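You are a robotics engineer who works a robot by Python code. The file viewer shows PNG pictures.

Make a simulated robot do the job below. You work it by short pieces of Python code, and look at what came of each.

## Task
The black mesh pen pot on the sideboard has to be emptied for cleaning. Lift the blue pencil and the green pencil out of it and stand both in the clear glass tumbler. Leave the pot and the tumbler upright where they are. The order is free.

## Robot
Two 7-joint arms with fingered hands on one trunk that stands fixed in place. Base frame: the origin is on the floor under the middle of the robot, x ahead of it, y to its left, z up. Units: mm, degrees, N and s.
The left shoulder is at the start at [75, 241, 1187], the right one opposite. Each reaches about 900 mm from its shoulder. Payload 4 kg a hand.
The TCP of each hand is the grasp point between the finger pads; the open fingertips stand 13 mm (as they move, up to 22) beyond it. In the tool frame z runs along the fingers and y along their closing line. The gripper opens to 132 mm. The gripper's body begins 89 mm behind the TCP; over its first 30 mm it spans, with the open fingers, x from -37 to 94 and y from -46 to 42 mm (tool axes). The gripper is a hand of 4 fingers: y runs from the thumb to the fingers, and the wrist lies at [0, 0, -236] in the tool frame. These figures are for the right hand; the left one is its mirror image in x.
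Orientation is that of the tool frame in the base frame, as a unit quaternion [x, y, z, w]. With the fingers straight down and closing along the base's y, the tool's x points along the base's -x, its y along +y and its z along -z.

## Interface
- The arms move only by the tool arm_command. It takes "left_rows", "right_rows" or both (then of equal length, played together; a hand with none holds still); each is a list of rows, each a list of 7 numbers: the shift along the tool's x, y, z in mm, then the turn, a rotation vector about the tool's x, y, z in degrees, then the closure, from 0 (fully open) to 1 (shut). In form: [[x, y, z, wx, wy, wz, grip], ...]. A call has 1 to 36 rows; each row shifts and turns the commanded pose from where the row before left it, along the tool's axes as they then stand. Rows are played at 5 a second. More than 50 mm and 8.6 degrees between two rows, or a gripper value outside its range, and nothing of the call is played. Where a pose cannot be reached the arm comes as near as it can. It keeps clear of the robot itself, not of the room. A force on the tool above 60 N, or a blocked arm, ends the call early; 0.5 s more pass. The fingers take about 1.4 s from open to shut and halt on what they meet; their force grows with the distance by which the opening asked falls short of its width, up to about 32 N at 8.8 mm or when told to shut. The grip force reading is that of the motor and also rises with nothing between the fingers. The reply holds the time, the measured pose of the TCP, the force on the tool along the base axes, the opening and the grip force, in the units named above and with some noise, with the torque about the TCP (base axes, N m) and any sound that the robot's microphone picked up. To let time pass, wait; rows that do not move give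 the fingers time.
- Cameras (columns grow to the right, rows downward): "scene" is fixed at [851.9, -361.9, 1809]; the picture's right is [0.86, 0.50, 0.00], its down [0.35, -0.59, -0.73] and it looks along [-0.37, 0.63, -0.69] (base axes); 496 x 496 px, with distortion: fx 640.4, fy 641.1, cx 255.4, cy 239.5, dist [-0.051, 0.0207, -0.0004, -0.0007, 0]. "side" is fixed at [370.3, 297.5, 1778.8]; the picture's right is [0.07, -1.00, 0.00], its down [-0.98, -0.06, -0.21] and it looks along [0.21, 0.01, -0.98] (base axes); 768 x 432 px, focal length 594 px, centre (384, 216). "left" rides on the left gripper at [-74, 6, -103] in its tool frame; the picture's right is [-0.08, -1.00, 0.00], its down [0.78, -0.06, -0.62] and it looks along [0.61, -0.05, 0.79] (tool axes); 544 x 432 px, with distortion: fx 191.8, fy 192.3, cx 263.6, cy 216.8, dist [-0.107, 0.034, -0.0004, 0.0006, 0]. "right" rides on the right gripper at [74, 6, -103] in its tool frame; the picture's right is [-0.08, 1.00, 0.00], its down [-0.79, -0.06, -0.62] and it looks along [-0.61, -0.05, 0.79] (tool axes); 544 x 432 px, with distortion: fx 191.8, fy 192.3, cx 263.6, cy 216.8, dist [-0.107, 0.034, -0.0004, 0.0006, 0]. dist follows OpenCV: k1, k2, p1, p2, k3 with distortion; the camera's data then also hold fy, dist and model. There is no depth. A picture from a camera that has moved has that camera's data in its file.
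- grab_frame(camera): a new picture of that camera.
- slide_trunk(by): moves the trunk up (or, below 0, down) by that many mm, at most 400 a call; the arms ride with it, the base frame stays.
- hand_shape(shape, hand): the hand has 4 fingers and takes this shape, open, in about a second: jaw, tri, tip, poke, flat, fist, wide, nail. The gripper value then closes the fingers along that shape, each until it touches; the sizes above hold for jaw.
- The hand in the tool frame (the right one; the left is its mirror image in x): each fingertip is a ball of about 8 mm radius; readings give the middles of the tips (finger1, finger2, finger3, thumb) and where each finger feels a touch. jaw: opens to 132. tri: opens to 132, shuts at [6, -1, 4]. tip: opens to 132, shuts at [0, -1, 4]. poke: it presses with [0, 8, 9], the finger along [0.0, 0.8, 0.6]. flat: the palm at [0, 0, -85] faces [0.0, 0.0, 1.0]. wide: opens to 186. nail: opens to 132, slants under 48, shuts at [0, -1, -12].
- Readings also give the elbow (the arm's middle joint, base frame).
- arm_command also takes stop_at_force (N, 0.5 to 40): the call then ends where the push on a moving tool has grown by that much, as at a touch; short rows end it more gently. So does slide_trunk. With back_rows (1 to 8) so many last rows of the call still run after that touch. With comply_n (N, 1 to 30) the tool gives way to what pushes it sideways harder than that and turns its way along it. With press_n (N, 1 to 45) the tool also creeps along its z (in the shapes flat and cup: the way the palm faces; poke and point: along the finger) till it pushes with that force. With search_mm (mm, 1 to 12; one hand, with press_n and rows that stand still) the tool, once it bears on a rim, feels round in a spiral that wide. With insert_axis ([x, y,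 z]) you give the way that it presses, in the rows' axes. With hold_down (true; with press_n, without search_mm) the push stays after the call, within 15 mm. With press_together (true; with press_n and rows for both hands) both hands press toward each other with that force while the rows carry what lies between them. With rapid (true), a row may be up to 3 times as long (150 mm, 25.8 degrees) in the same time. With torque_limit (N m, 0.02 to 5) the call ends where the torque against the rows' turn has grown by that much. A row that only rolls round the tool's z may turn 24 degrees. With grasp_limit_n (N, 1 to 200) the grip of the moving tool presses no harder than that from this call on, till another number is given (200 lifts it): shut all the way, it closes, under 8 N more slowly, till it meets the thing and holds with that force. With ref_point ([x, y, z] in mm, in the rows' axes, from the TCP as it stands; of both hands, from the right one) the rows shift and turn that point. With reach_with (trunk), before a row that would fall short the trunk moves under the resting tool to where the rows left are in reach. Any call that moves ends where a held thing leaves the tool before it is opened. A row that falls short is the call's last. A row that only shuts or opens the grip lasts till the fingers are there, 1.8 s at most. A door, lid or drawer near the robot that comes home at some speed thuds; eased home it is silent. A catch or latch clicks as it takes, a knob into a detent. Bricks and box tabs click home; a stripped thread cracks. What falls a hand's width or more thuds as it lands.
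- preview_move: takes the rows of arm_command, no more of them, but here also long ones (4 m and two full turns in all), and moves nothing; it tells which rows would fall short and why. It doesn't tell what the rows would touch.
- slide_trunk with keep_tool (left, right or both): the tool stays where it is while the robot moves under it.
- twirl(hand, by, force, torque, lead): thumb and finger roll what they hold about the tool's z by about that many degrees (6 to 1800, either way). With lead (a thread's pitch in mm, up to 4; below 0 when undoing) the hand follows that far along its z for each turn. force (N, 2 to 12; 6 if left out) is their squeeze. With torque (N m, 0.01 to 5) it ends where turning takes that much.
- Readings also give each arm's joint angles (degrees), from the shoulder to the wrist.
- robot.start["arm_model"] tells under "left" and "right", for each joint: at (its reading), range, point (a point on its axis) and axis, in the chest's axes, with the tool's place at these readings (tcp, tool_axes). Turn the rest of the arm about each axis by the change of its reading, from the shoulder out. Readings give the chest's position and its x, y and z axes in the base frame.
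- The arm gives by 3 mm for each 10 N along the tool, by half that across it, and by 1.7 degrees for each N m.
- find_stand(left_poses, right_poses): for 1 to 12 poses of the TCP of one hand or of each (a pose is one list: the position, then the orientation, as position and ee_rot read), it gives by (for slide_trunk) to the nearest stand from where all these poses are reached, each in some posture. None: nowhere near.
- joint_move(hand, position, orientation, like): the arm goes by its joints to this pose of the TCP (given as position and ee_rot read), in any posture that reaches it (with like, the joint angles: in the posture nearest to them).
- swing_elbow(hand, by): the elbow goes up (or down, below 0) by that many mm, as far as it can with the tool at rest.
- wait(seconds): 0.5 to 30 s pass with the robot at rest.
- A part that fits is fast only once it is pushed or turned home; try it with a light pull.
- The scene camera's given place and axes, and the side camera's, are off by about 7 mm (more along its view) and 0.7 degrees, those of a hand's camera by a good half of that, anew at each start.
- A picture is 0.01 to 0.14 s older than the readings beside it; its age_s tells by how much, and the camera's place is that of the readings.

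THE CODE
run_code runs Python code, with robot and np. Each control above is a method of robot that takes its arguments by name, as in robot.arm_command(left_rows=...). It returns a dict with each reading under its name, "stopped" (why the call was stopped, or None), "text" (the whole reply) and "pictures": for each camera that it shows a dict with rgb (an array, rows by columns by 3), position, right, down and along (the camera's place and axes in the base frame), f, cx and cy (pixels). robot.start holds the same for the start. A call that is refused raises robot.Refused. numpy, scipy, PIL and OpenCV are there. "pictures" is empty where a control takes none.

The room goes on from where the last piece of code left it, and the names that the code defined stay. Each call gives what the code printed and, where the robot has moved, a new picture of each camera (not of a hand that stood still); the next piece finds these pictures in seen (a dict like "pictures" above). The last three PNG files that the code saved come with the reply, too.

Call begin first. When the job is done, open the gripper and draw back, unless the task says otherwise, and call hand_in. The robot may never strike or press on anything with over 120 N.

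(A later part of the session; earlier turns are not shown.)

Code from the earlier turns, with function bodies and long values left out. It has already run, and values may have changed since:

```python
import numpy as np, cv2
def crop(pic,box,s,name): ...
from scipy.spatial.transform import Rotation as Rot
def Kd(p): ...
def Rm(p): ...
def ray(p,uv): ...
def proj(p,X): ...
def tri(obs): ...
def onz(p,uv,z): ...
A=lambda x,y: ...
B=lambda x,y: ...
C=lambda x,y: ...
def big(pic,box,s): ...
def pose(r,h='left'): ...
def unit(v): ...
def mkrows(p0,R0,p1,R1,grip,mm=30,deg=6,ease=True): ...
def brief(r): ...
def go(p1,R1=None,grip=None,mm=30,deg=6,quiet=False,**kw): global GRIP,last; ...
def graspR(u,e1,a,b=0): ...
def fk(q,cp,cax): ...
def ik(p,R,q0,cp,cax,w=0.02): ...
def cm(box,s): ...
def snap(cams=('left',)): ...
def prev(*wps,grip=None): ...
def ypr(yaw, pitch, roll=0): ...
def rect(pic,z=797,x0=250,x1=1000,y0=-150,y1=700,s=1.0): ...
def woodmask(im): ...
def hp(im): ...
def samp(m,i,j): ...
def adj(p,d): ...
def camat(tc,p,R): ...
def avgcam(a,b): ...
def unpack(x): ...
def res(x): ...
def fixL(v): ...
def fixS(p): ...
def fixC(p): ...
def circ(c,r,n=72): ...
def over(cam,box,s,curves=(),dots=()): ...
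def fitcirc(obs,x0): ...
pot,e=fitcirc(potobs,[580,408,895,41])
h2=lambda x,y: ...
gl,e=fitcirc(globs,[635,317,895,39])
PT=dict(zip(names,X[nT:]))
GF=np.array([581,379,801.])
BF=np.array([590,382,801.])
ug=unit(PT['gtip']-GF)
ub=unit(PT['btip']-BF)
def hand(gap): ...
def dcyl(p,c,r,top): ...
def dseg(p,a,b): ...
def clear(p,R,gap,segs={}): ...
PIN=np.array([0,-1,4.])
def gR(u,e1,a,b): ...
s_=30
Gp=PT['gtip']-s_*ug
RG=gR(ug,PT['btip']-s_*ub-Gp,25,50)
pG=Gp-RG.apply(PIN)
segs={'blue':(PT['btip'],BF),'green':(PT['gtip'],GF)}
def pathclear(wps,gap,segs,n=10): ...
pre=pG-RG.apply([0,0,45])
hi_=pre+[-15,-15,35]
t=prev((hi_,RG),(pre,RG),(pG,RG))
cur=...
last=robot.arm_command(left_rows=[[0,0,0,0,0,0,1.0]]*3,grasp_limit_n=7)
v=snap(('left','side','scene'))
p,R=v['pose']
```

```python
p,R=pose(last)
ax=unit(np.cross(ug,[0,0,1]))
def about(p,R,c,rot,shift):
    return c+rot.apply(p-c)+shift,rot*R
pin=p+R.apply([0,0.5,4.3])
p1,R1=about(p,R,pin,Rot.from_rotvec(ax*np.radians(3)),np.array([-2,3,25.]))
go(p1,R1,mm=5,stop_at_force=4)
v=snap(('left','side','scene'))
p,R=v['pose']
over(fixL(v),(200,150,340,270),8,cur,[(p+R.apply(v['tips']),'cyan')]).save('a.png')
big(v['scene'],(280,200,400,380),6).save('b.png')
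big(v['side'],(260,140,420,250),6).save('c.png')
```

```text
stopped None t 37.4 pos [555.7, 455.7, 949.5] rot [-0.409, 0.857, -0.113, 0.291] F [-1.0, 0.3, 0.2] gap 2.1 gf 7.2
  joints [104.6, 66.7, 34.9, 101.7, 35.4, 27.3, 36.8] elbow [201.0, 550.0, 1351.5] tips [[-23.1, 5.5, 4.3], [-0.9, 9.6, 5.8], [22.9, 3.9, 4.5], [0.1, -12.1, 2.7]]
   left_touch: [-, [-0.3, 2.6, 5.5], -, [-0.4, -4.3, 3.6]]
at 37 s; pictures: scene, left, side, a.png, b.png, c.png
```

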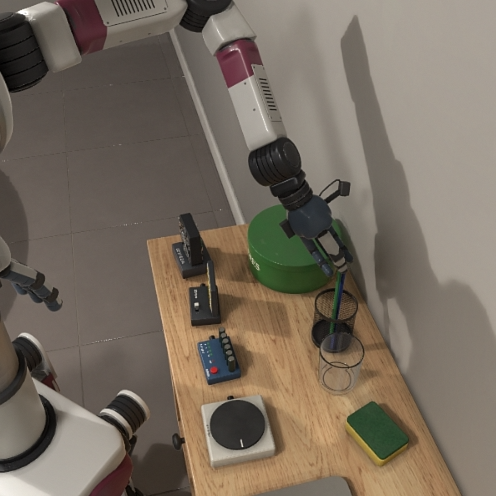

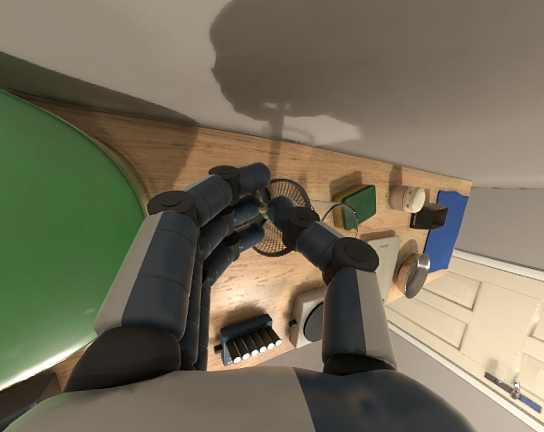

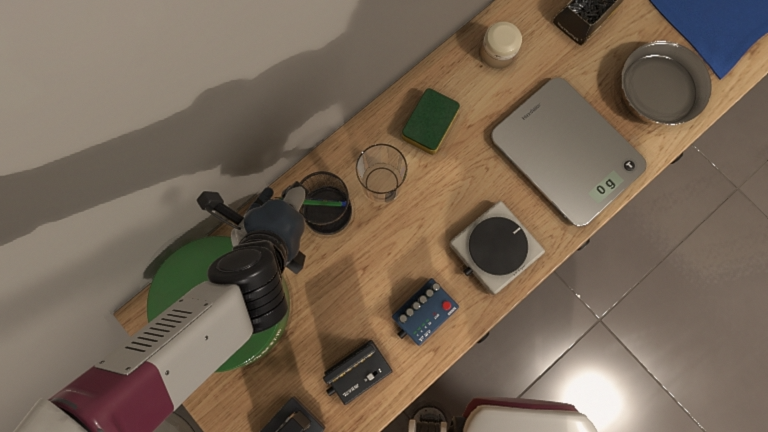

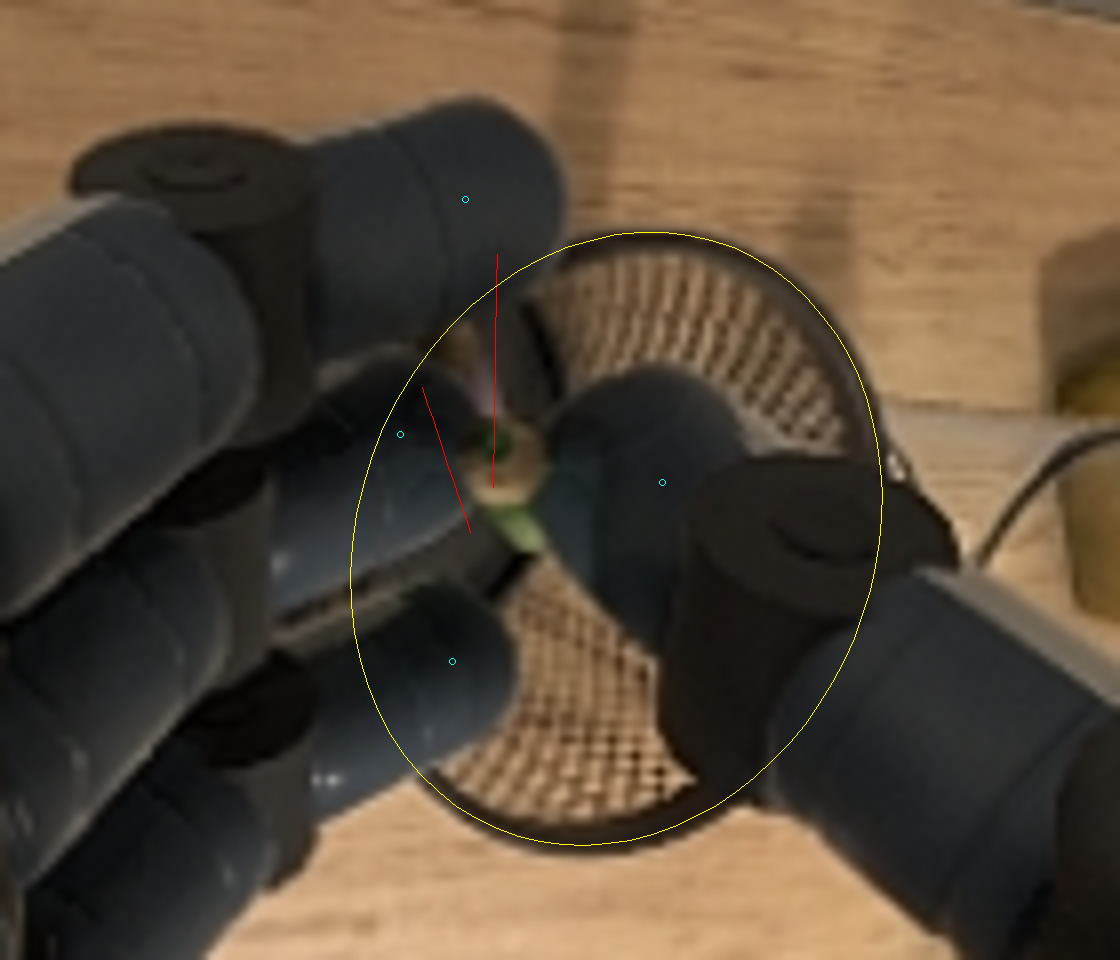

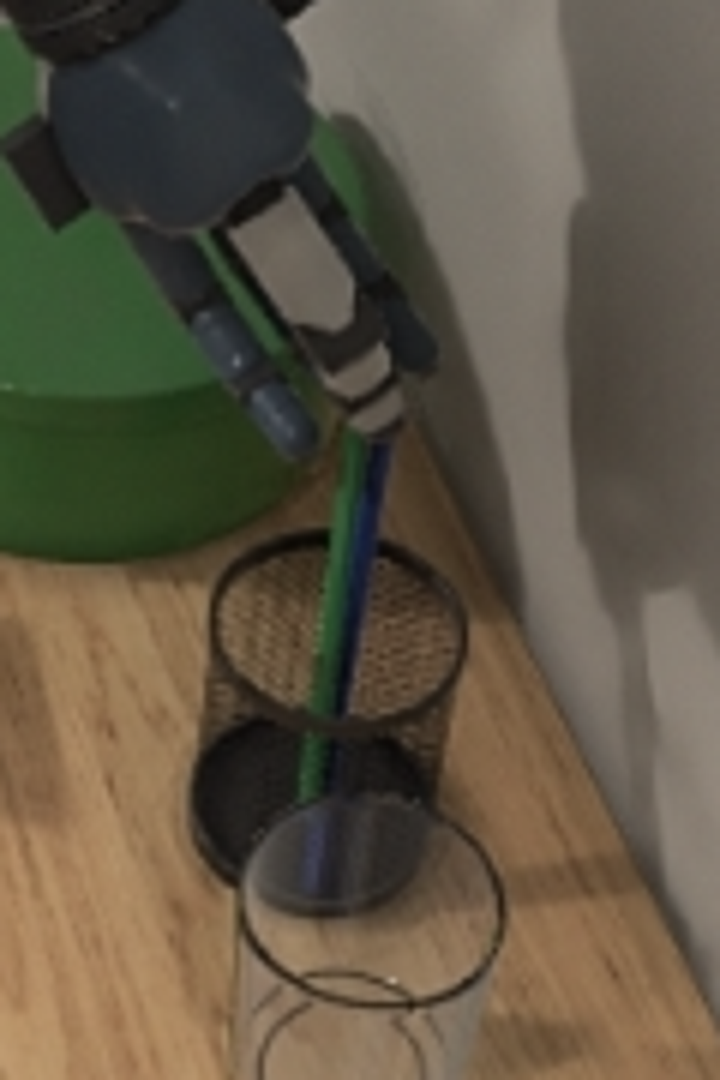

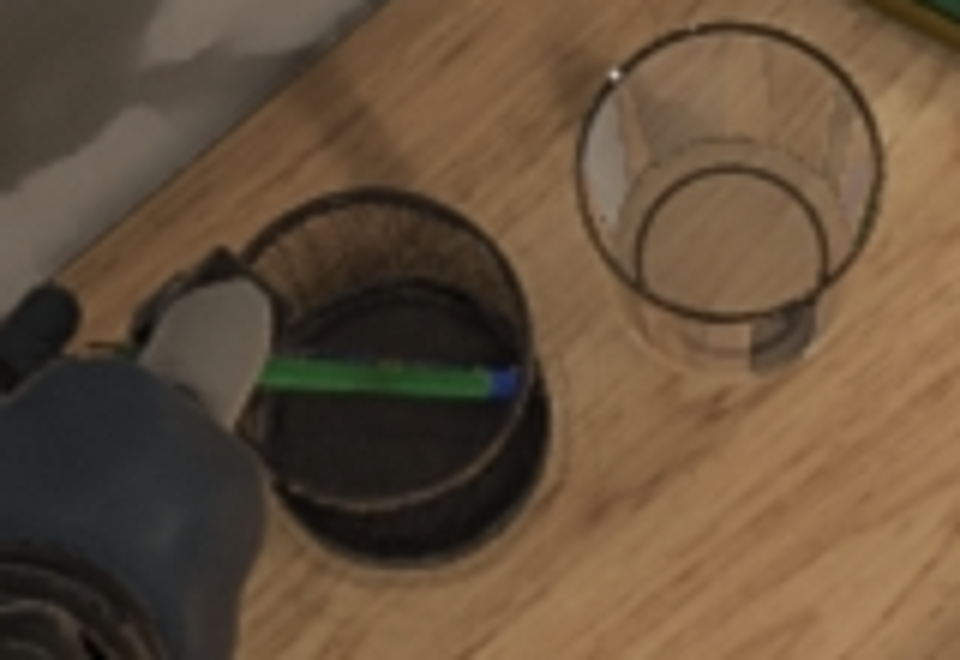

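```python
PIN2=np.array([0,-0.8,4.4])
for rot,sh in [(6,[-2,0,50.]),(10,[0,-10,65.])]:
    p,R=pose(last);pin=p+R.apply(PIN2)
    p1,R1=about(p,R,pin,Rot.from_rotvec(ax*np.radians(rot)),np.array(sh))
    print(pathclear([(p1,R1)],7,{}))
    go(p1,R1,mm=6,deg=2,stop_at_force=4)
    if last['stopped']: break
v=snap(('left','side','scene'))
big(v['left'],(200,150,340,270),8).save('a.png')
big(v['scene'],(270,150,410,380),5).save('b.png')
big(v['side'],(260,140,420,250),6).save('c.png')
```

```text
{'pot': (29.2, 'f3'), 'glass': (105.7, 'th'), 'tin': (47.5, 'f3'), 'wall': (33.4, 'cam'), 'panel': (177.2, 'body')}
stopped None t 39.9 pos [553.1, 455.2, 999.8] rot [-0.394, 0.867, -0.065, 0.299] F [-0.1, -0.3, 0.6] gap 2.1 gf 7.1
  joints [116.5, 66.8, 29.9, 107.9, 43.4, 37.0, 28.4] elbow [197.1, 551.8, 1381.9] tips [[-23.1, 5.5, 4.3], [-0.9, 9.6, 5.8], [22.9, 3.9, 4.5], [0.1, -12.1, 2.7]]
   left_touch: [-, [-0.1, 2.8, 5.3], -, [-0.3, -3.8, 4.4]]
{'pot': (78.5, 'f3'), 'glass': (136.4, 'f3'), 'tin': (93.0, 'f3'), 'wall': (41.1, 'cam'), 'panel': (205.6, 'f3')}
stopped None t 42.9 pos [553.9, 445.2, 1064.1] rot [-0.368, 0.877, 0.016, 0.307] F [0.3, 1.0, -0.1] gap 2.1 gf 6.9
  joints [126.0, 63.0, 29.6, 113.4, 51.4, 51.9, 21.6] elbow [204.7, 539.8, 1415.2] tips [[-23.1, 5.5, 4.3], [-0.9, 9.6, 5.8], [22.9, 3.9, 4.5], [0.1, -12.1, 2.7]]
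   left_touch: [-, [0.1, 3.3, 5.3], -, [-0.2, -4.0, 3.7]]
at 43 s; pictures: scene, left, side, a.png, b.png, c.png
```

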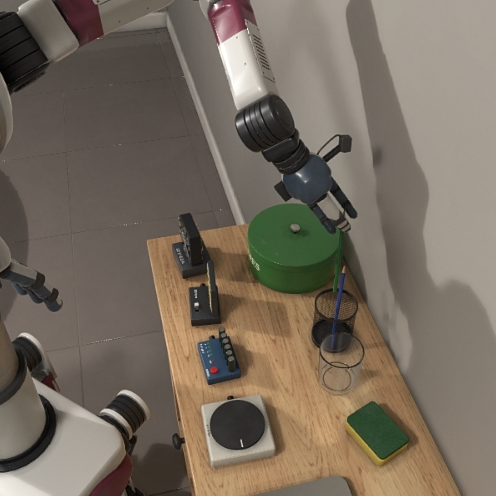

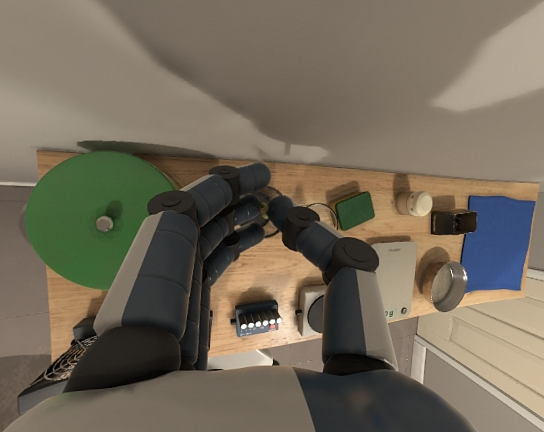

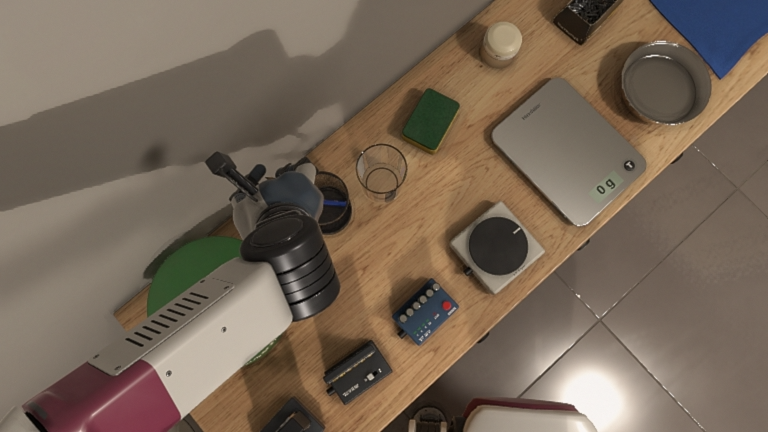

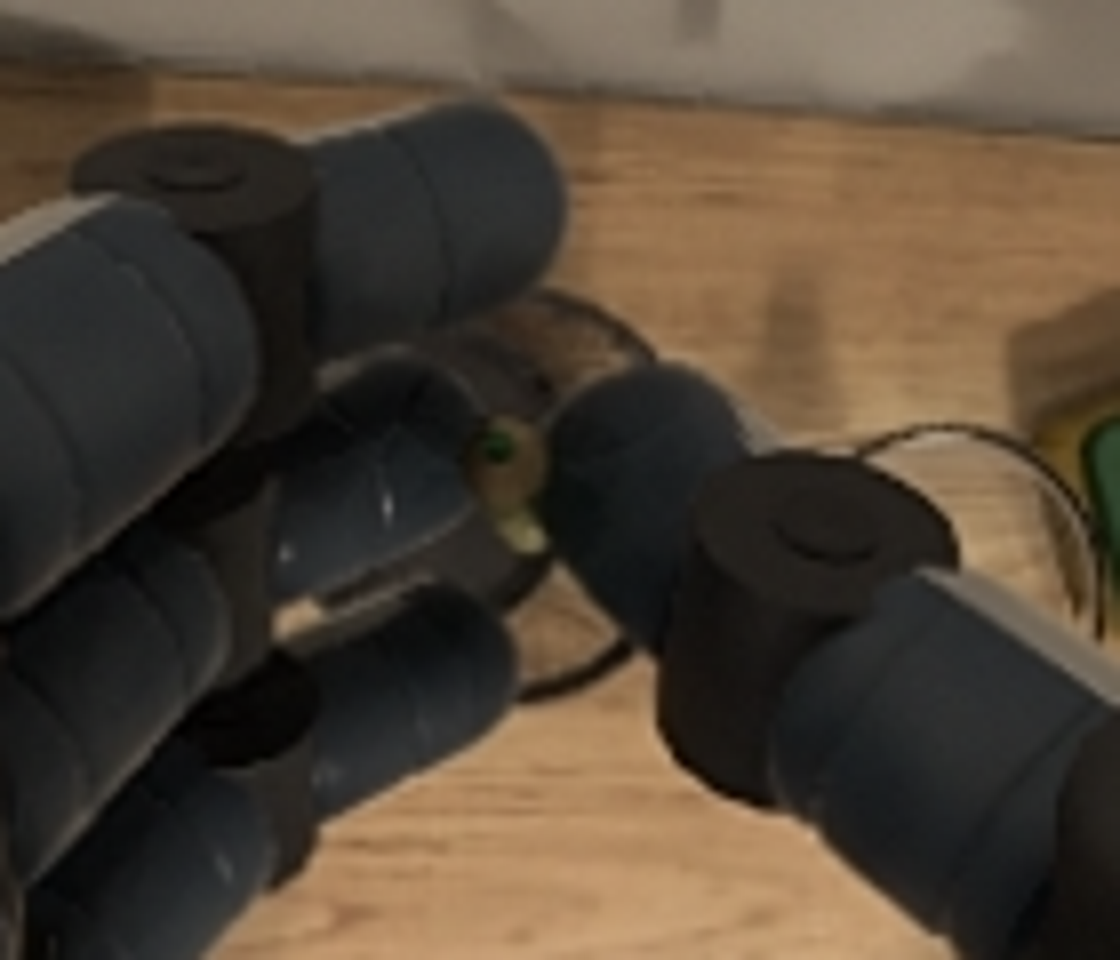

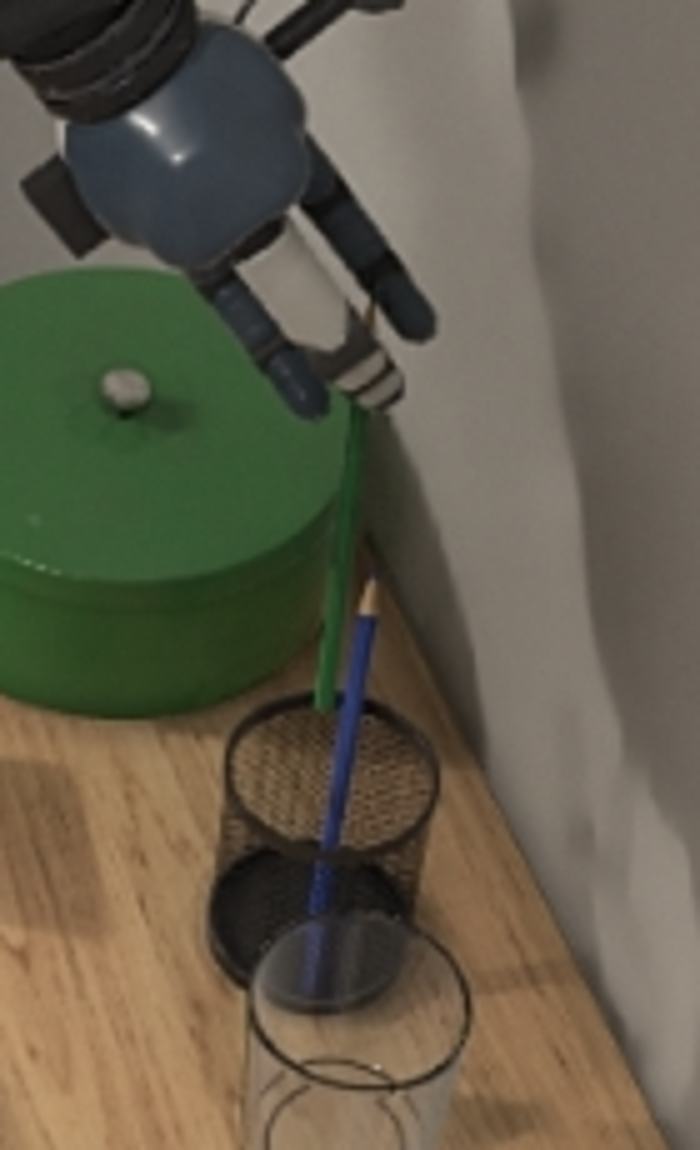

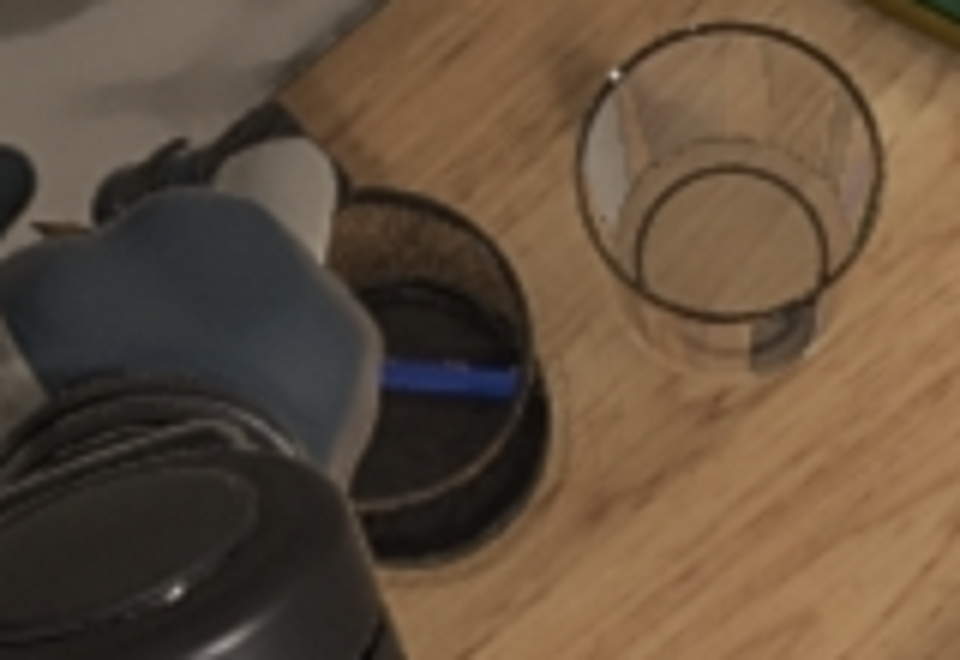

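```python
p,R=v['pose']
Ft,e=tri([(fixL(v),cm((200,150),8)(528,538)),(fixC(v['scene']),cm((270,150),5)(324,705))])
ft=R.inv().apply(Ft-p);print('foot',Ft,e,'tool',ft,'len',np.linalg.norm(ft-PIN2))
def placeR(ft,lean,leanyaw,heading):
    ut=unit(PIN2-ft);yt=unit(np.array([0,1.,0])-ut*ut[1])
    u=np.array([np.sin(np.radians(lean))*np.cos(np.radians(leanyaw)),np.sin(np.radians(lean))*np.sin(np.radians(leanyaw)),np.cos(np.radians(lean))])
    y=np.array([-np.sin(np.radians(heading)),np.cos(np.radians(heading)),0]);y=unit(y-u*(u@y))
    return Rot.from_matrix(np.c_[u,y,np.cross(u,y)]@np.c_[ut,yt,np.cross(ut,yt)].T),u
Rv,uv_=placeR(ft,5,0,25);Rp,up=placeR(ft,17,0,25)
gc=gl[:2]
pv=np.r_[gc+[-3,0],915]-Rv.apply(ft)
pm=np.r_[gc+[-8,0],860]-placeR(ft,10,0,25)[0].apply(ft);Rm_=placeR(ft,10,0,25)[0]
pp=np.r_[gc+[-12,0],804]-Rp.apply(ft)
print(pv,pp,Rp.apply([0,0,1]))
segs={'blue':(PT['btip'],BF)}
print(pathclear([(pv,Rv),(pm,Rm_),(pp,Rp)],7,segs),clear(pp,Rp,45,segs))
t=prev((pv,Rv),(pm,Rm_),(pp,Rp))
if 'every row' in t:
    go(pv+[0,0,8],Rv,mm=10,deg=2.5)
    last=robot.wait(seconds=0.5)
    v=snap(('left','side','scene'));p,R=v['pose']
    cur=[(circ(gl[:3],gl[3]),'cyan'),(np.linspace(p+R.apply(ft),p+R.apply(PIN2),10),'red')]
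    print('foot',p+R.apply(ft))
    over(fixL(v),(200,150,340,270),8,cur).save('a.png')
    over(fixC(v['scene']),(290,200,420,410),5,cur).save('b.png')
```

```text
foot [570.72 407.74 929.56] [0.9 0.9] tool [ 88.85 -11.67 108.43] len 137.2412008093393
[ 636.76  321.01 1055.35] [656.72 321.05 939.32] [ 0.32  0.32 -0.89]
{'pot': (52.5, 'f3'), 'glass': (28.2, 'f3'), 'tin': (155.4, 'f3'), 'wall': (56.9, 'f1'), 'panel': (241.2, 'f3'), 'blue': (96.8, 'f3')} {'pot': (42.8, 'f3'), 'glass': (30.9, 'th'), 'tin': (175.9, 'f3'), 'wall': (57.4, 'f1'), 'panel': (240.9, 'f3'), 'blue': (90.4, 'f3')}
8 every row is in reach
stopped None t 46.5 pos [637.4, 320.6, 1063.4] rot [-0.182, 0.931, 0.121, 0.294] F [0.2, 0.8, -0.2] gap 1.3 gf 6.9
  joints [115.9, 32.1, 35.7, 98.6, 64.1, 54.5, 10.2] elbow [332.8, 407.4, 1448.4] tips [[-23.3, 4.7, 3.4], [-0.9, 9.6, 5.8], [22.9, 3.9, 4.5], [0.1, -12.1, 2.7]]
   left_touch: [-, [-0.7, 3.4, 5.0], -, [0.4, -3.8, 4.1]]
foot [628.96 322.16 922.99]
at 47 s; pictures: scene, left, side, a.png, b.png
```

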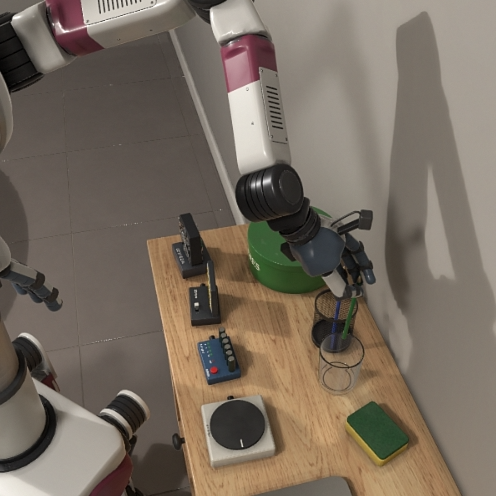

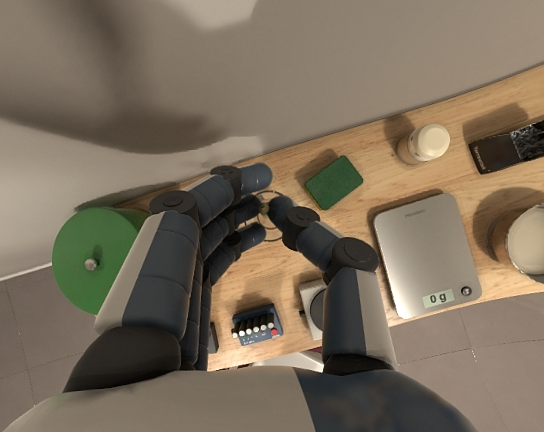

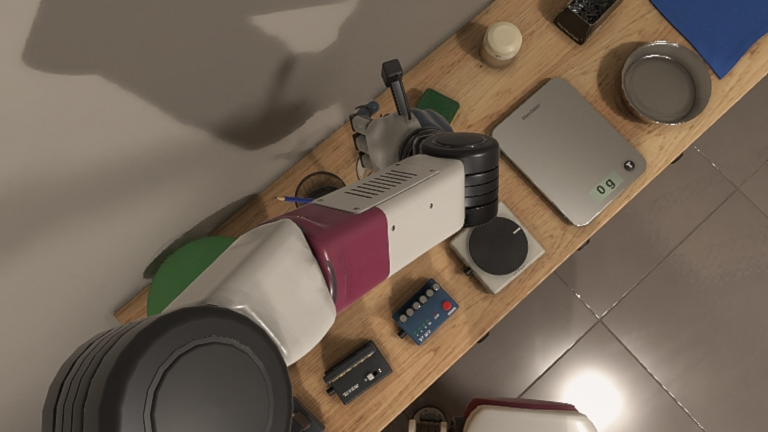

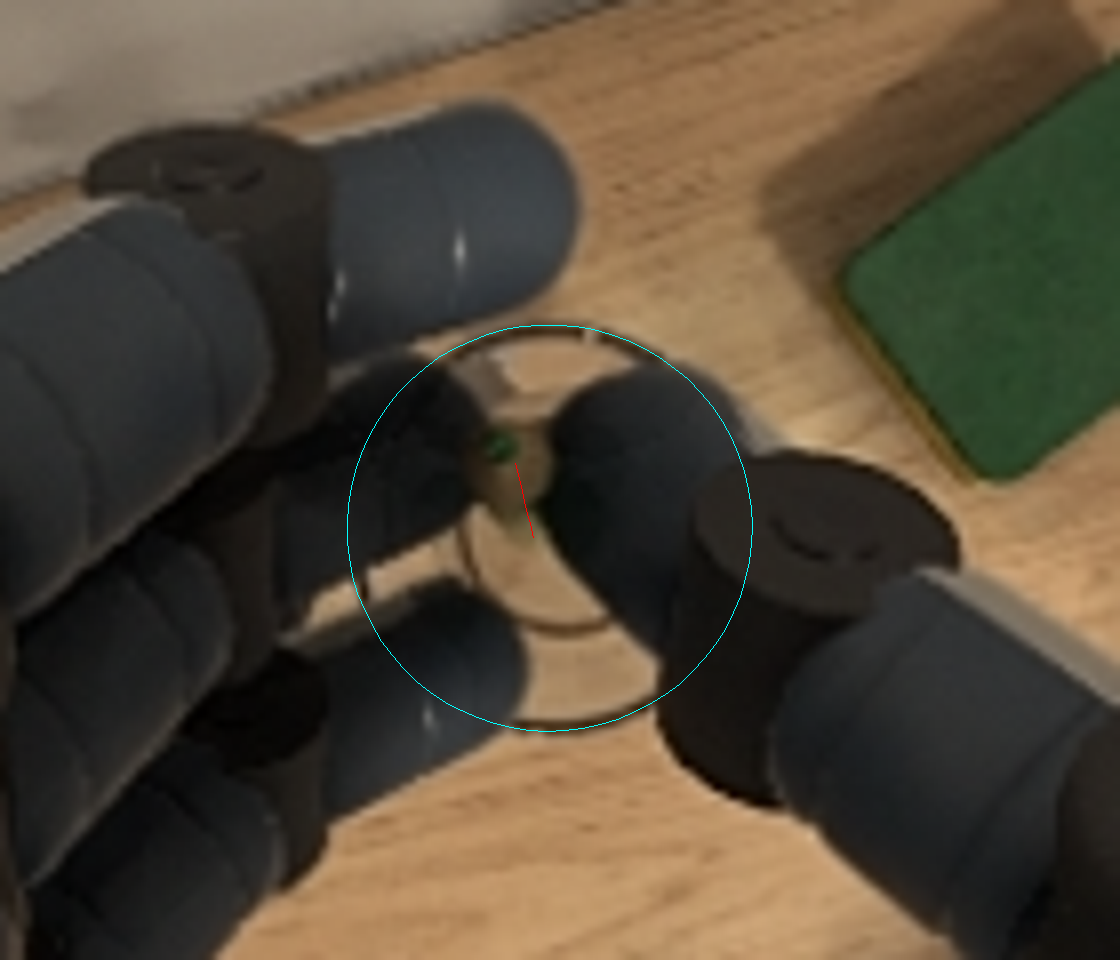

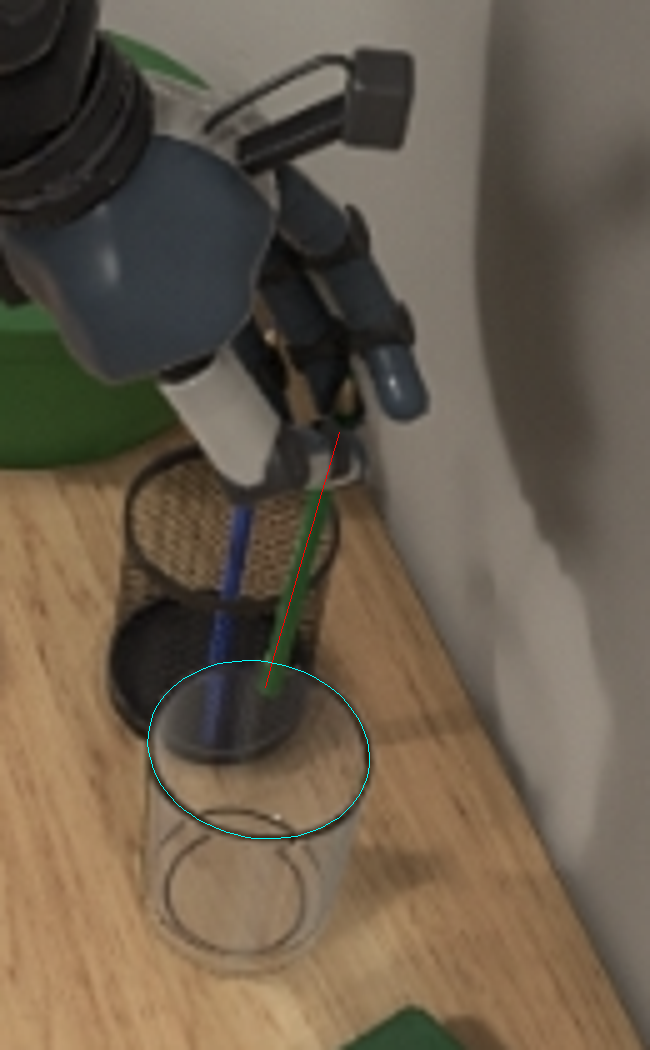

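```python
ft=PIN2+unit(ft-PIN2)*142
pm=np.r_[gc+[-7,0],865]-Rm_.apply(ft)
go(pm,Rm_,mm=6,deg=2,stop_at_force=3)
if not last['stopped']:
    go(np.r_[gc+[-12,0],822]-Rp.apply(ft),Rp,mm=5,deg=2,stop_at_force=3)
if not last['stopped']:
    go(np.r_[gc+[-12,0],799]-Rp.apply(ft),Rp,mm=1.2,deg=2,stop_at_force=2)
last=robot.wait(seconds=0.5);print(last['left_mean force'])
v=snap(('left','side','scene'));p,R=v['pose']
cur=[(circ(gl[:3],gl[3]),'cyan'),(np.linspace(p+R.apply(ft),p+R.apply(PIN2),10),'red')]
print('foot',p+R.apply(ft))
over(fixL(v),(200,150,340,270),8,cur).save('a.png')
over(fixC(v['scene']),(290,240,420,410),6,cur).save('b.png')
```

```text
stopped None t 49.7 pos [646.5, 322.2, 1008.8] rot [-0.176, 0.944, 0.128, 0.248] F [0.4, -0.4, -0.3] gap 1.3 gf 7.1
  joints [108.7, 28.7, 35.9, 89.5, 69.8, 51.1, 3.7] elbow [350.8, 391.3, 1412.8] tips [[-23.3, 4.7, 3.4], [-0.9, 9.6, 5.8], [22.9, 3.9, 4.5], [0.1, -12.1, 2.7]]
   left_touch: [-, [-0.4, 2.5, 5.3], -, [0.3, -3.3, 3.7]]
stopped None t 52.2 pos [657.0, 319.3, 962.3] rot [-0.167, 0.958, 0.132, 0.191] F [-0.1, -0.5, 0.0] gap 1.3 gf 7.2
  joints [100.7, 25.0, 38.0, 76.6, 80.5, 49.7, -9.6] elbow [369.1, 368.3, 1373.3] tips [[-23.3, 4.7, 3.4], [-0.9, 9.6, 5.8], [22.9, 3.9, 4.5], [0.1, -12.1, 2.7]]
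   left_touch: [-, [-0.3, 3.2, 4.2], -, [-0.1, -4.1, 4.1]]
stopped stopped in row 13 (left hand): the force on the tool changed by as much as was asked; the commanded pose now lies on the row's line, as far along as the tool got t 55.3 pos [659.8, 321.0, 949.7] rot [-0.162, 0.959, 0.136, 0.191] F [0.7, 0.4, 1.0] gap 1.3 gf 6.5
  joints [99.0, 24.4, 37.8, 74.8, 80.1, 48.9, -10.1] elbow [367.5, 366.3, 1363.8] tips [[-23.3, 4.7, 3.4], [-0.9, 9.6, 5.8], [22.9, 3.9, 4.5], [0.1, -12.1, 2.7]]
   left_touch: [-, [0.6, 3.0, 4.7], -, [0.0, -4.4, 4.1]]
[0.29, 0.0, 1.32]
foot [619.83 322.49 809.88]
at 56 s; pictures: scene, left, side, a.png, b.png
```

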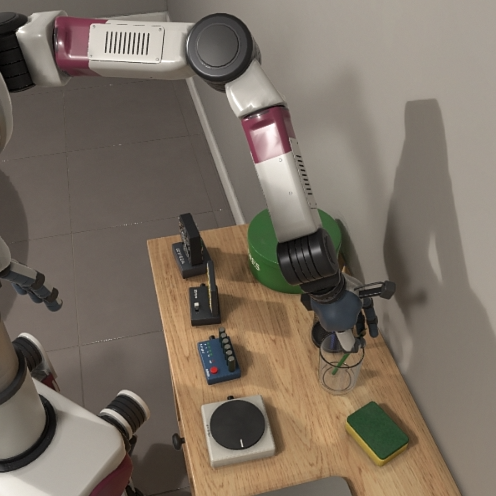

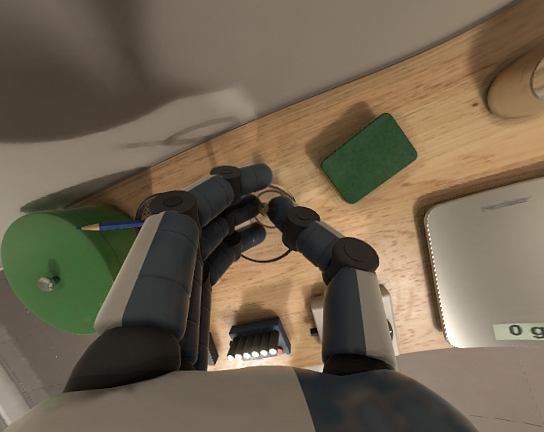

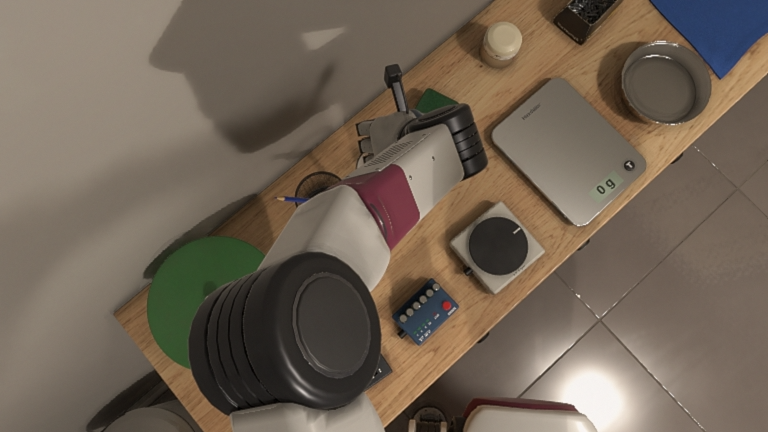

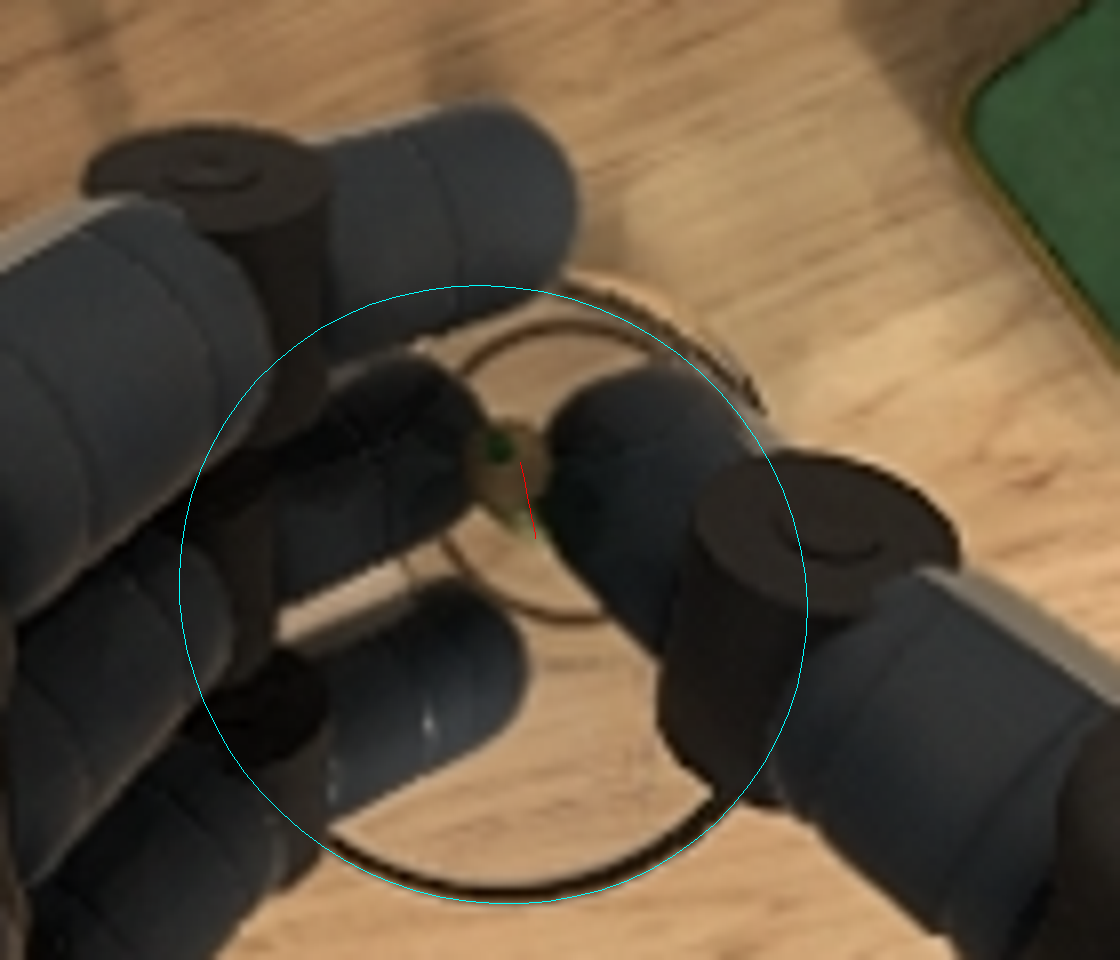

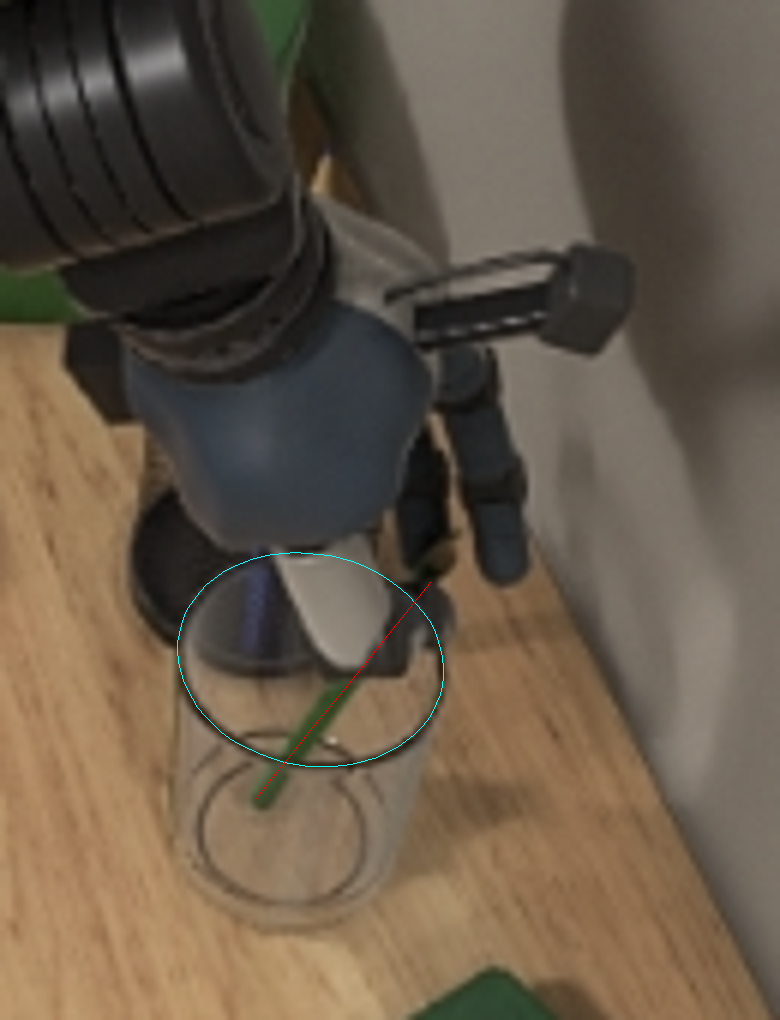

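```python
Rq,_=placeR(ft,27,0,25)
q1=np.r_[gc+[-16,0],813]-Rq.apply(ft)
print(pathclear([(q1,Rq)],7,segs),clear(q1-[0,0,4],Rq,45,segs))
t=prev((q1,Rq))
if 'every row' in t:
    p,R=pose(last);go(p+[0,0,4],R,mm=2,quiet=True)
    go(q1,Rq,mm=3,deg=1.2,stop_at_force=2.5)
    if not last['stopped']: go(q1-[0,0,9],Rq,mm=0.8,stop_at_force=1.5)
last=robot.wait(seconds=0.5);print(last['left_mean force'])
v=snap(('left','side','scene'));p,R=v['pose']
cur=[(circ(gl[:3],gl[3]),'cyan'),(np.linspace(p+R.apply(ft),p+R.apply(PIN2),10),'red')]
print('foot',p+R.apply(ft))
over(fixL(v),(200,150,340,290),7,cur).save('a.png')
over(fixC(v['scene']),(290,240,430,410),6,cur).save('b.png')
```

```text
{'pot': (61.2, 'f3'), 'glass': (36.6, 'f3'), 'tin': (199.0, 'f3'), 'wall': (31.2, 'cam'), 'panel': (250.7, 'f3'), 'blue': (113.5, 'f3')} {'pot': (57.1, 'f3'), 'glass': (35.7, 'th'), 'tin': (198.0, 'f3'), 'wall': (31.2, 'cam'), 'panel': (271.0, 'f3'), 'blue': (104.2, 'f3')}
2 every row is in reach
stopped None t 58.8 pos [677.5, 320.9, 945.0] rot [-0.142, 0.974, 0.138, 0.106] F [1.0, 0.4, -0.6] gap 1.3 gf 6.5
  joints [92.2, 20.5, 44.8, 55.6, 96.6, 56.9, -35.2] elbow [381.2, 342.8, 1330.4] tips [[-23.3, 4.7, 3.4], [-0.9, 9.6, 5.8], [22.9, 3.9, 4.5], [0.1, -12.1, 2.7]]
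   left_touch: [-, [0.0, 3.0, 5.7], -, [-0.1, -3.7, 4.2]]
stopped stopped in row 5 (left hand): the force on the tool changed by as much as was asked; the commanded pose now lies on the row's line, as far along as the tool got t 60.2 pos [677.3, 321.1, 943.3] rot [-0.143, 0.974, 0.138, 0.107] F [0.3, 0.1, 0.7] gap 1.3 gf 7.1
  joints [92.0, 20.3, 44.8, 55.3, 96.6, 56.8, -35.3] elbow [379.7, 341.5, 1327.8] tips [[-23.3, 4.7, 3.4], [-0.9, 9.6, 5.8], [22.9, 3.9, 4.5], [0.1, -12.1, 2.7]]
   left_touch: [-, [0.2, 3.1, 4.9], -, [0.1, -3.2, 3.9]]
[-0.11, -0.03, 0.25]
foot [613.98 320.77 812.43]
at 61 s; pictures: scene, left, side, a.png, b.png
```

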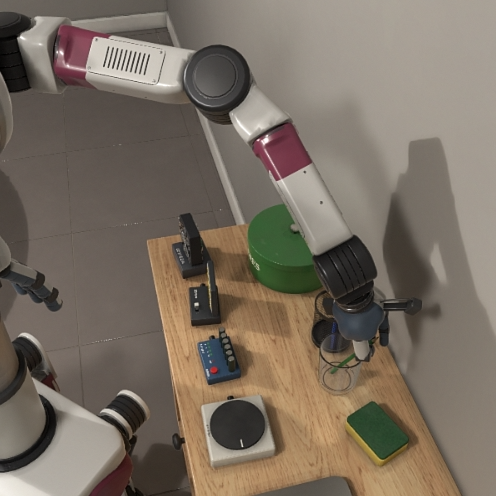

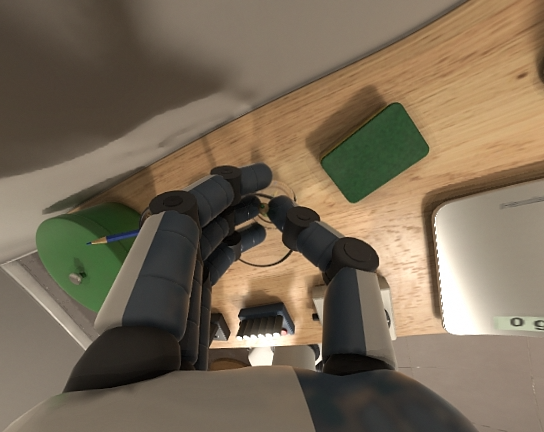

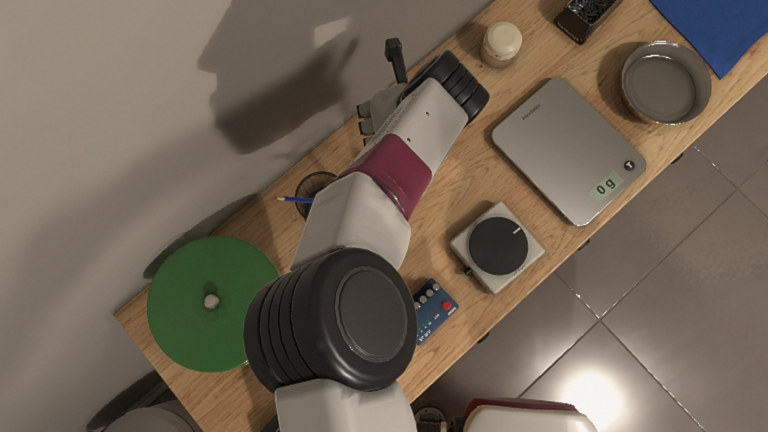

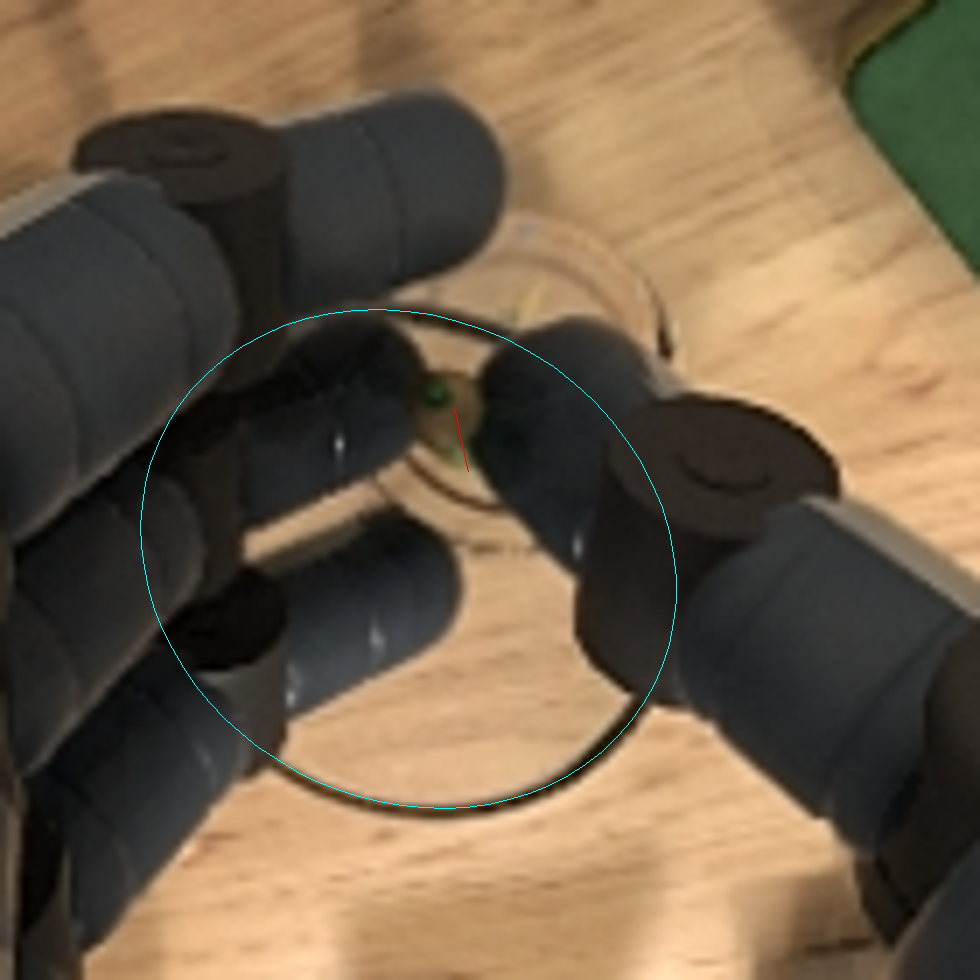

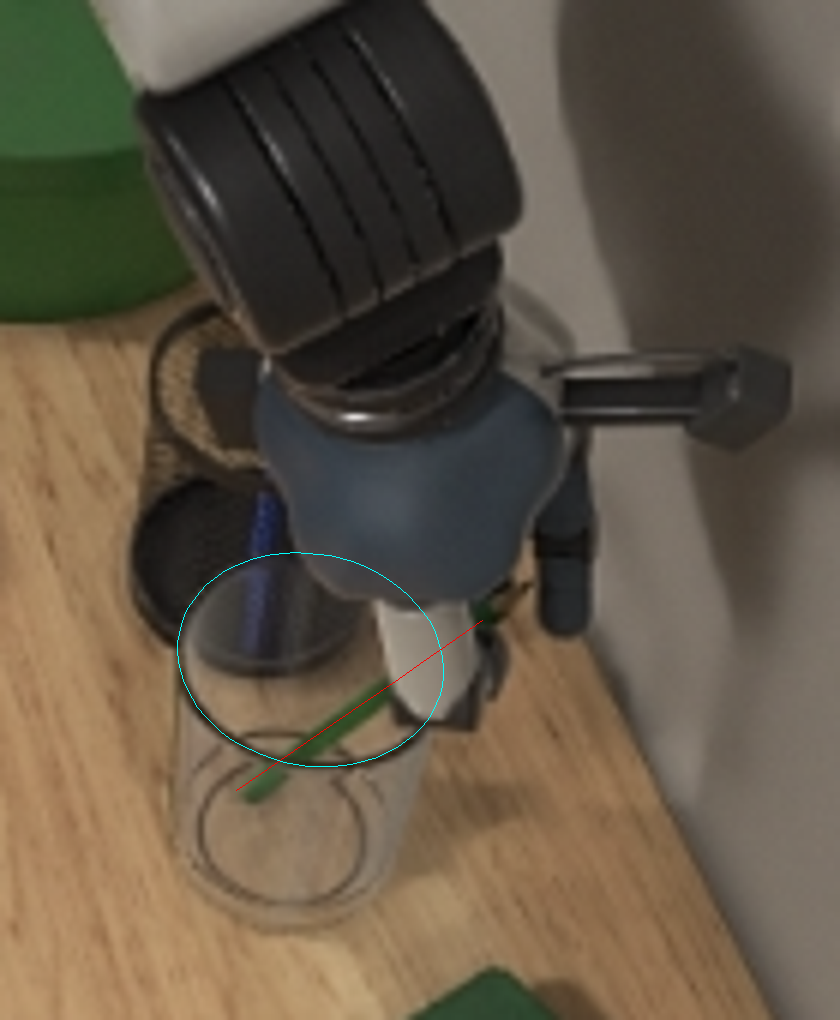

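```python
last=robot.arm_command(left_rows=[[0,0,0,0,0,0,g] for g in (0.95,0.92,0.89,0.86,0.82,0.78,0.74,0.74,0.74)]);GRIP=0.74
brief(last)
last=robot.wait(seconds=1);v=snap(('left','scene'))
big(v['left'],(200,150,340,290),7).save('a.png')
big(v['scene'],(290,240,430,410),6).save('b.png')
```

```text
stopped None t 64.1 pos [677.4, 321.1, 943.2] rot [-0.143, 0.974, 0.138, 0.107] F [-0.1, 0.1, 0.1] gap 34.4 gf 0.0
  joints [92.0, 20.3, 44.8, 55.3, 96.6, 56.8, -35.3] elbow [379.7, 341.5, 1327.8] tips [[-23.6, 25.3, 5.0], [0.1, 25.1, 4.7], [23.2, 25.1, 5.3], [0.1, -27.2, 3.6]]
at 65 s; pictures: scene, left, side, a.png, b.png
```

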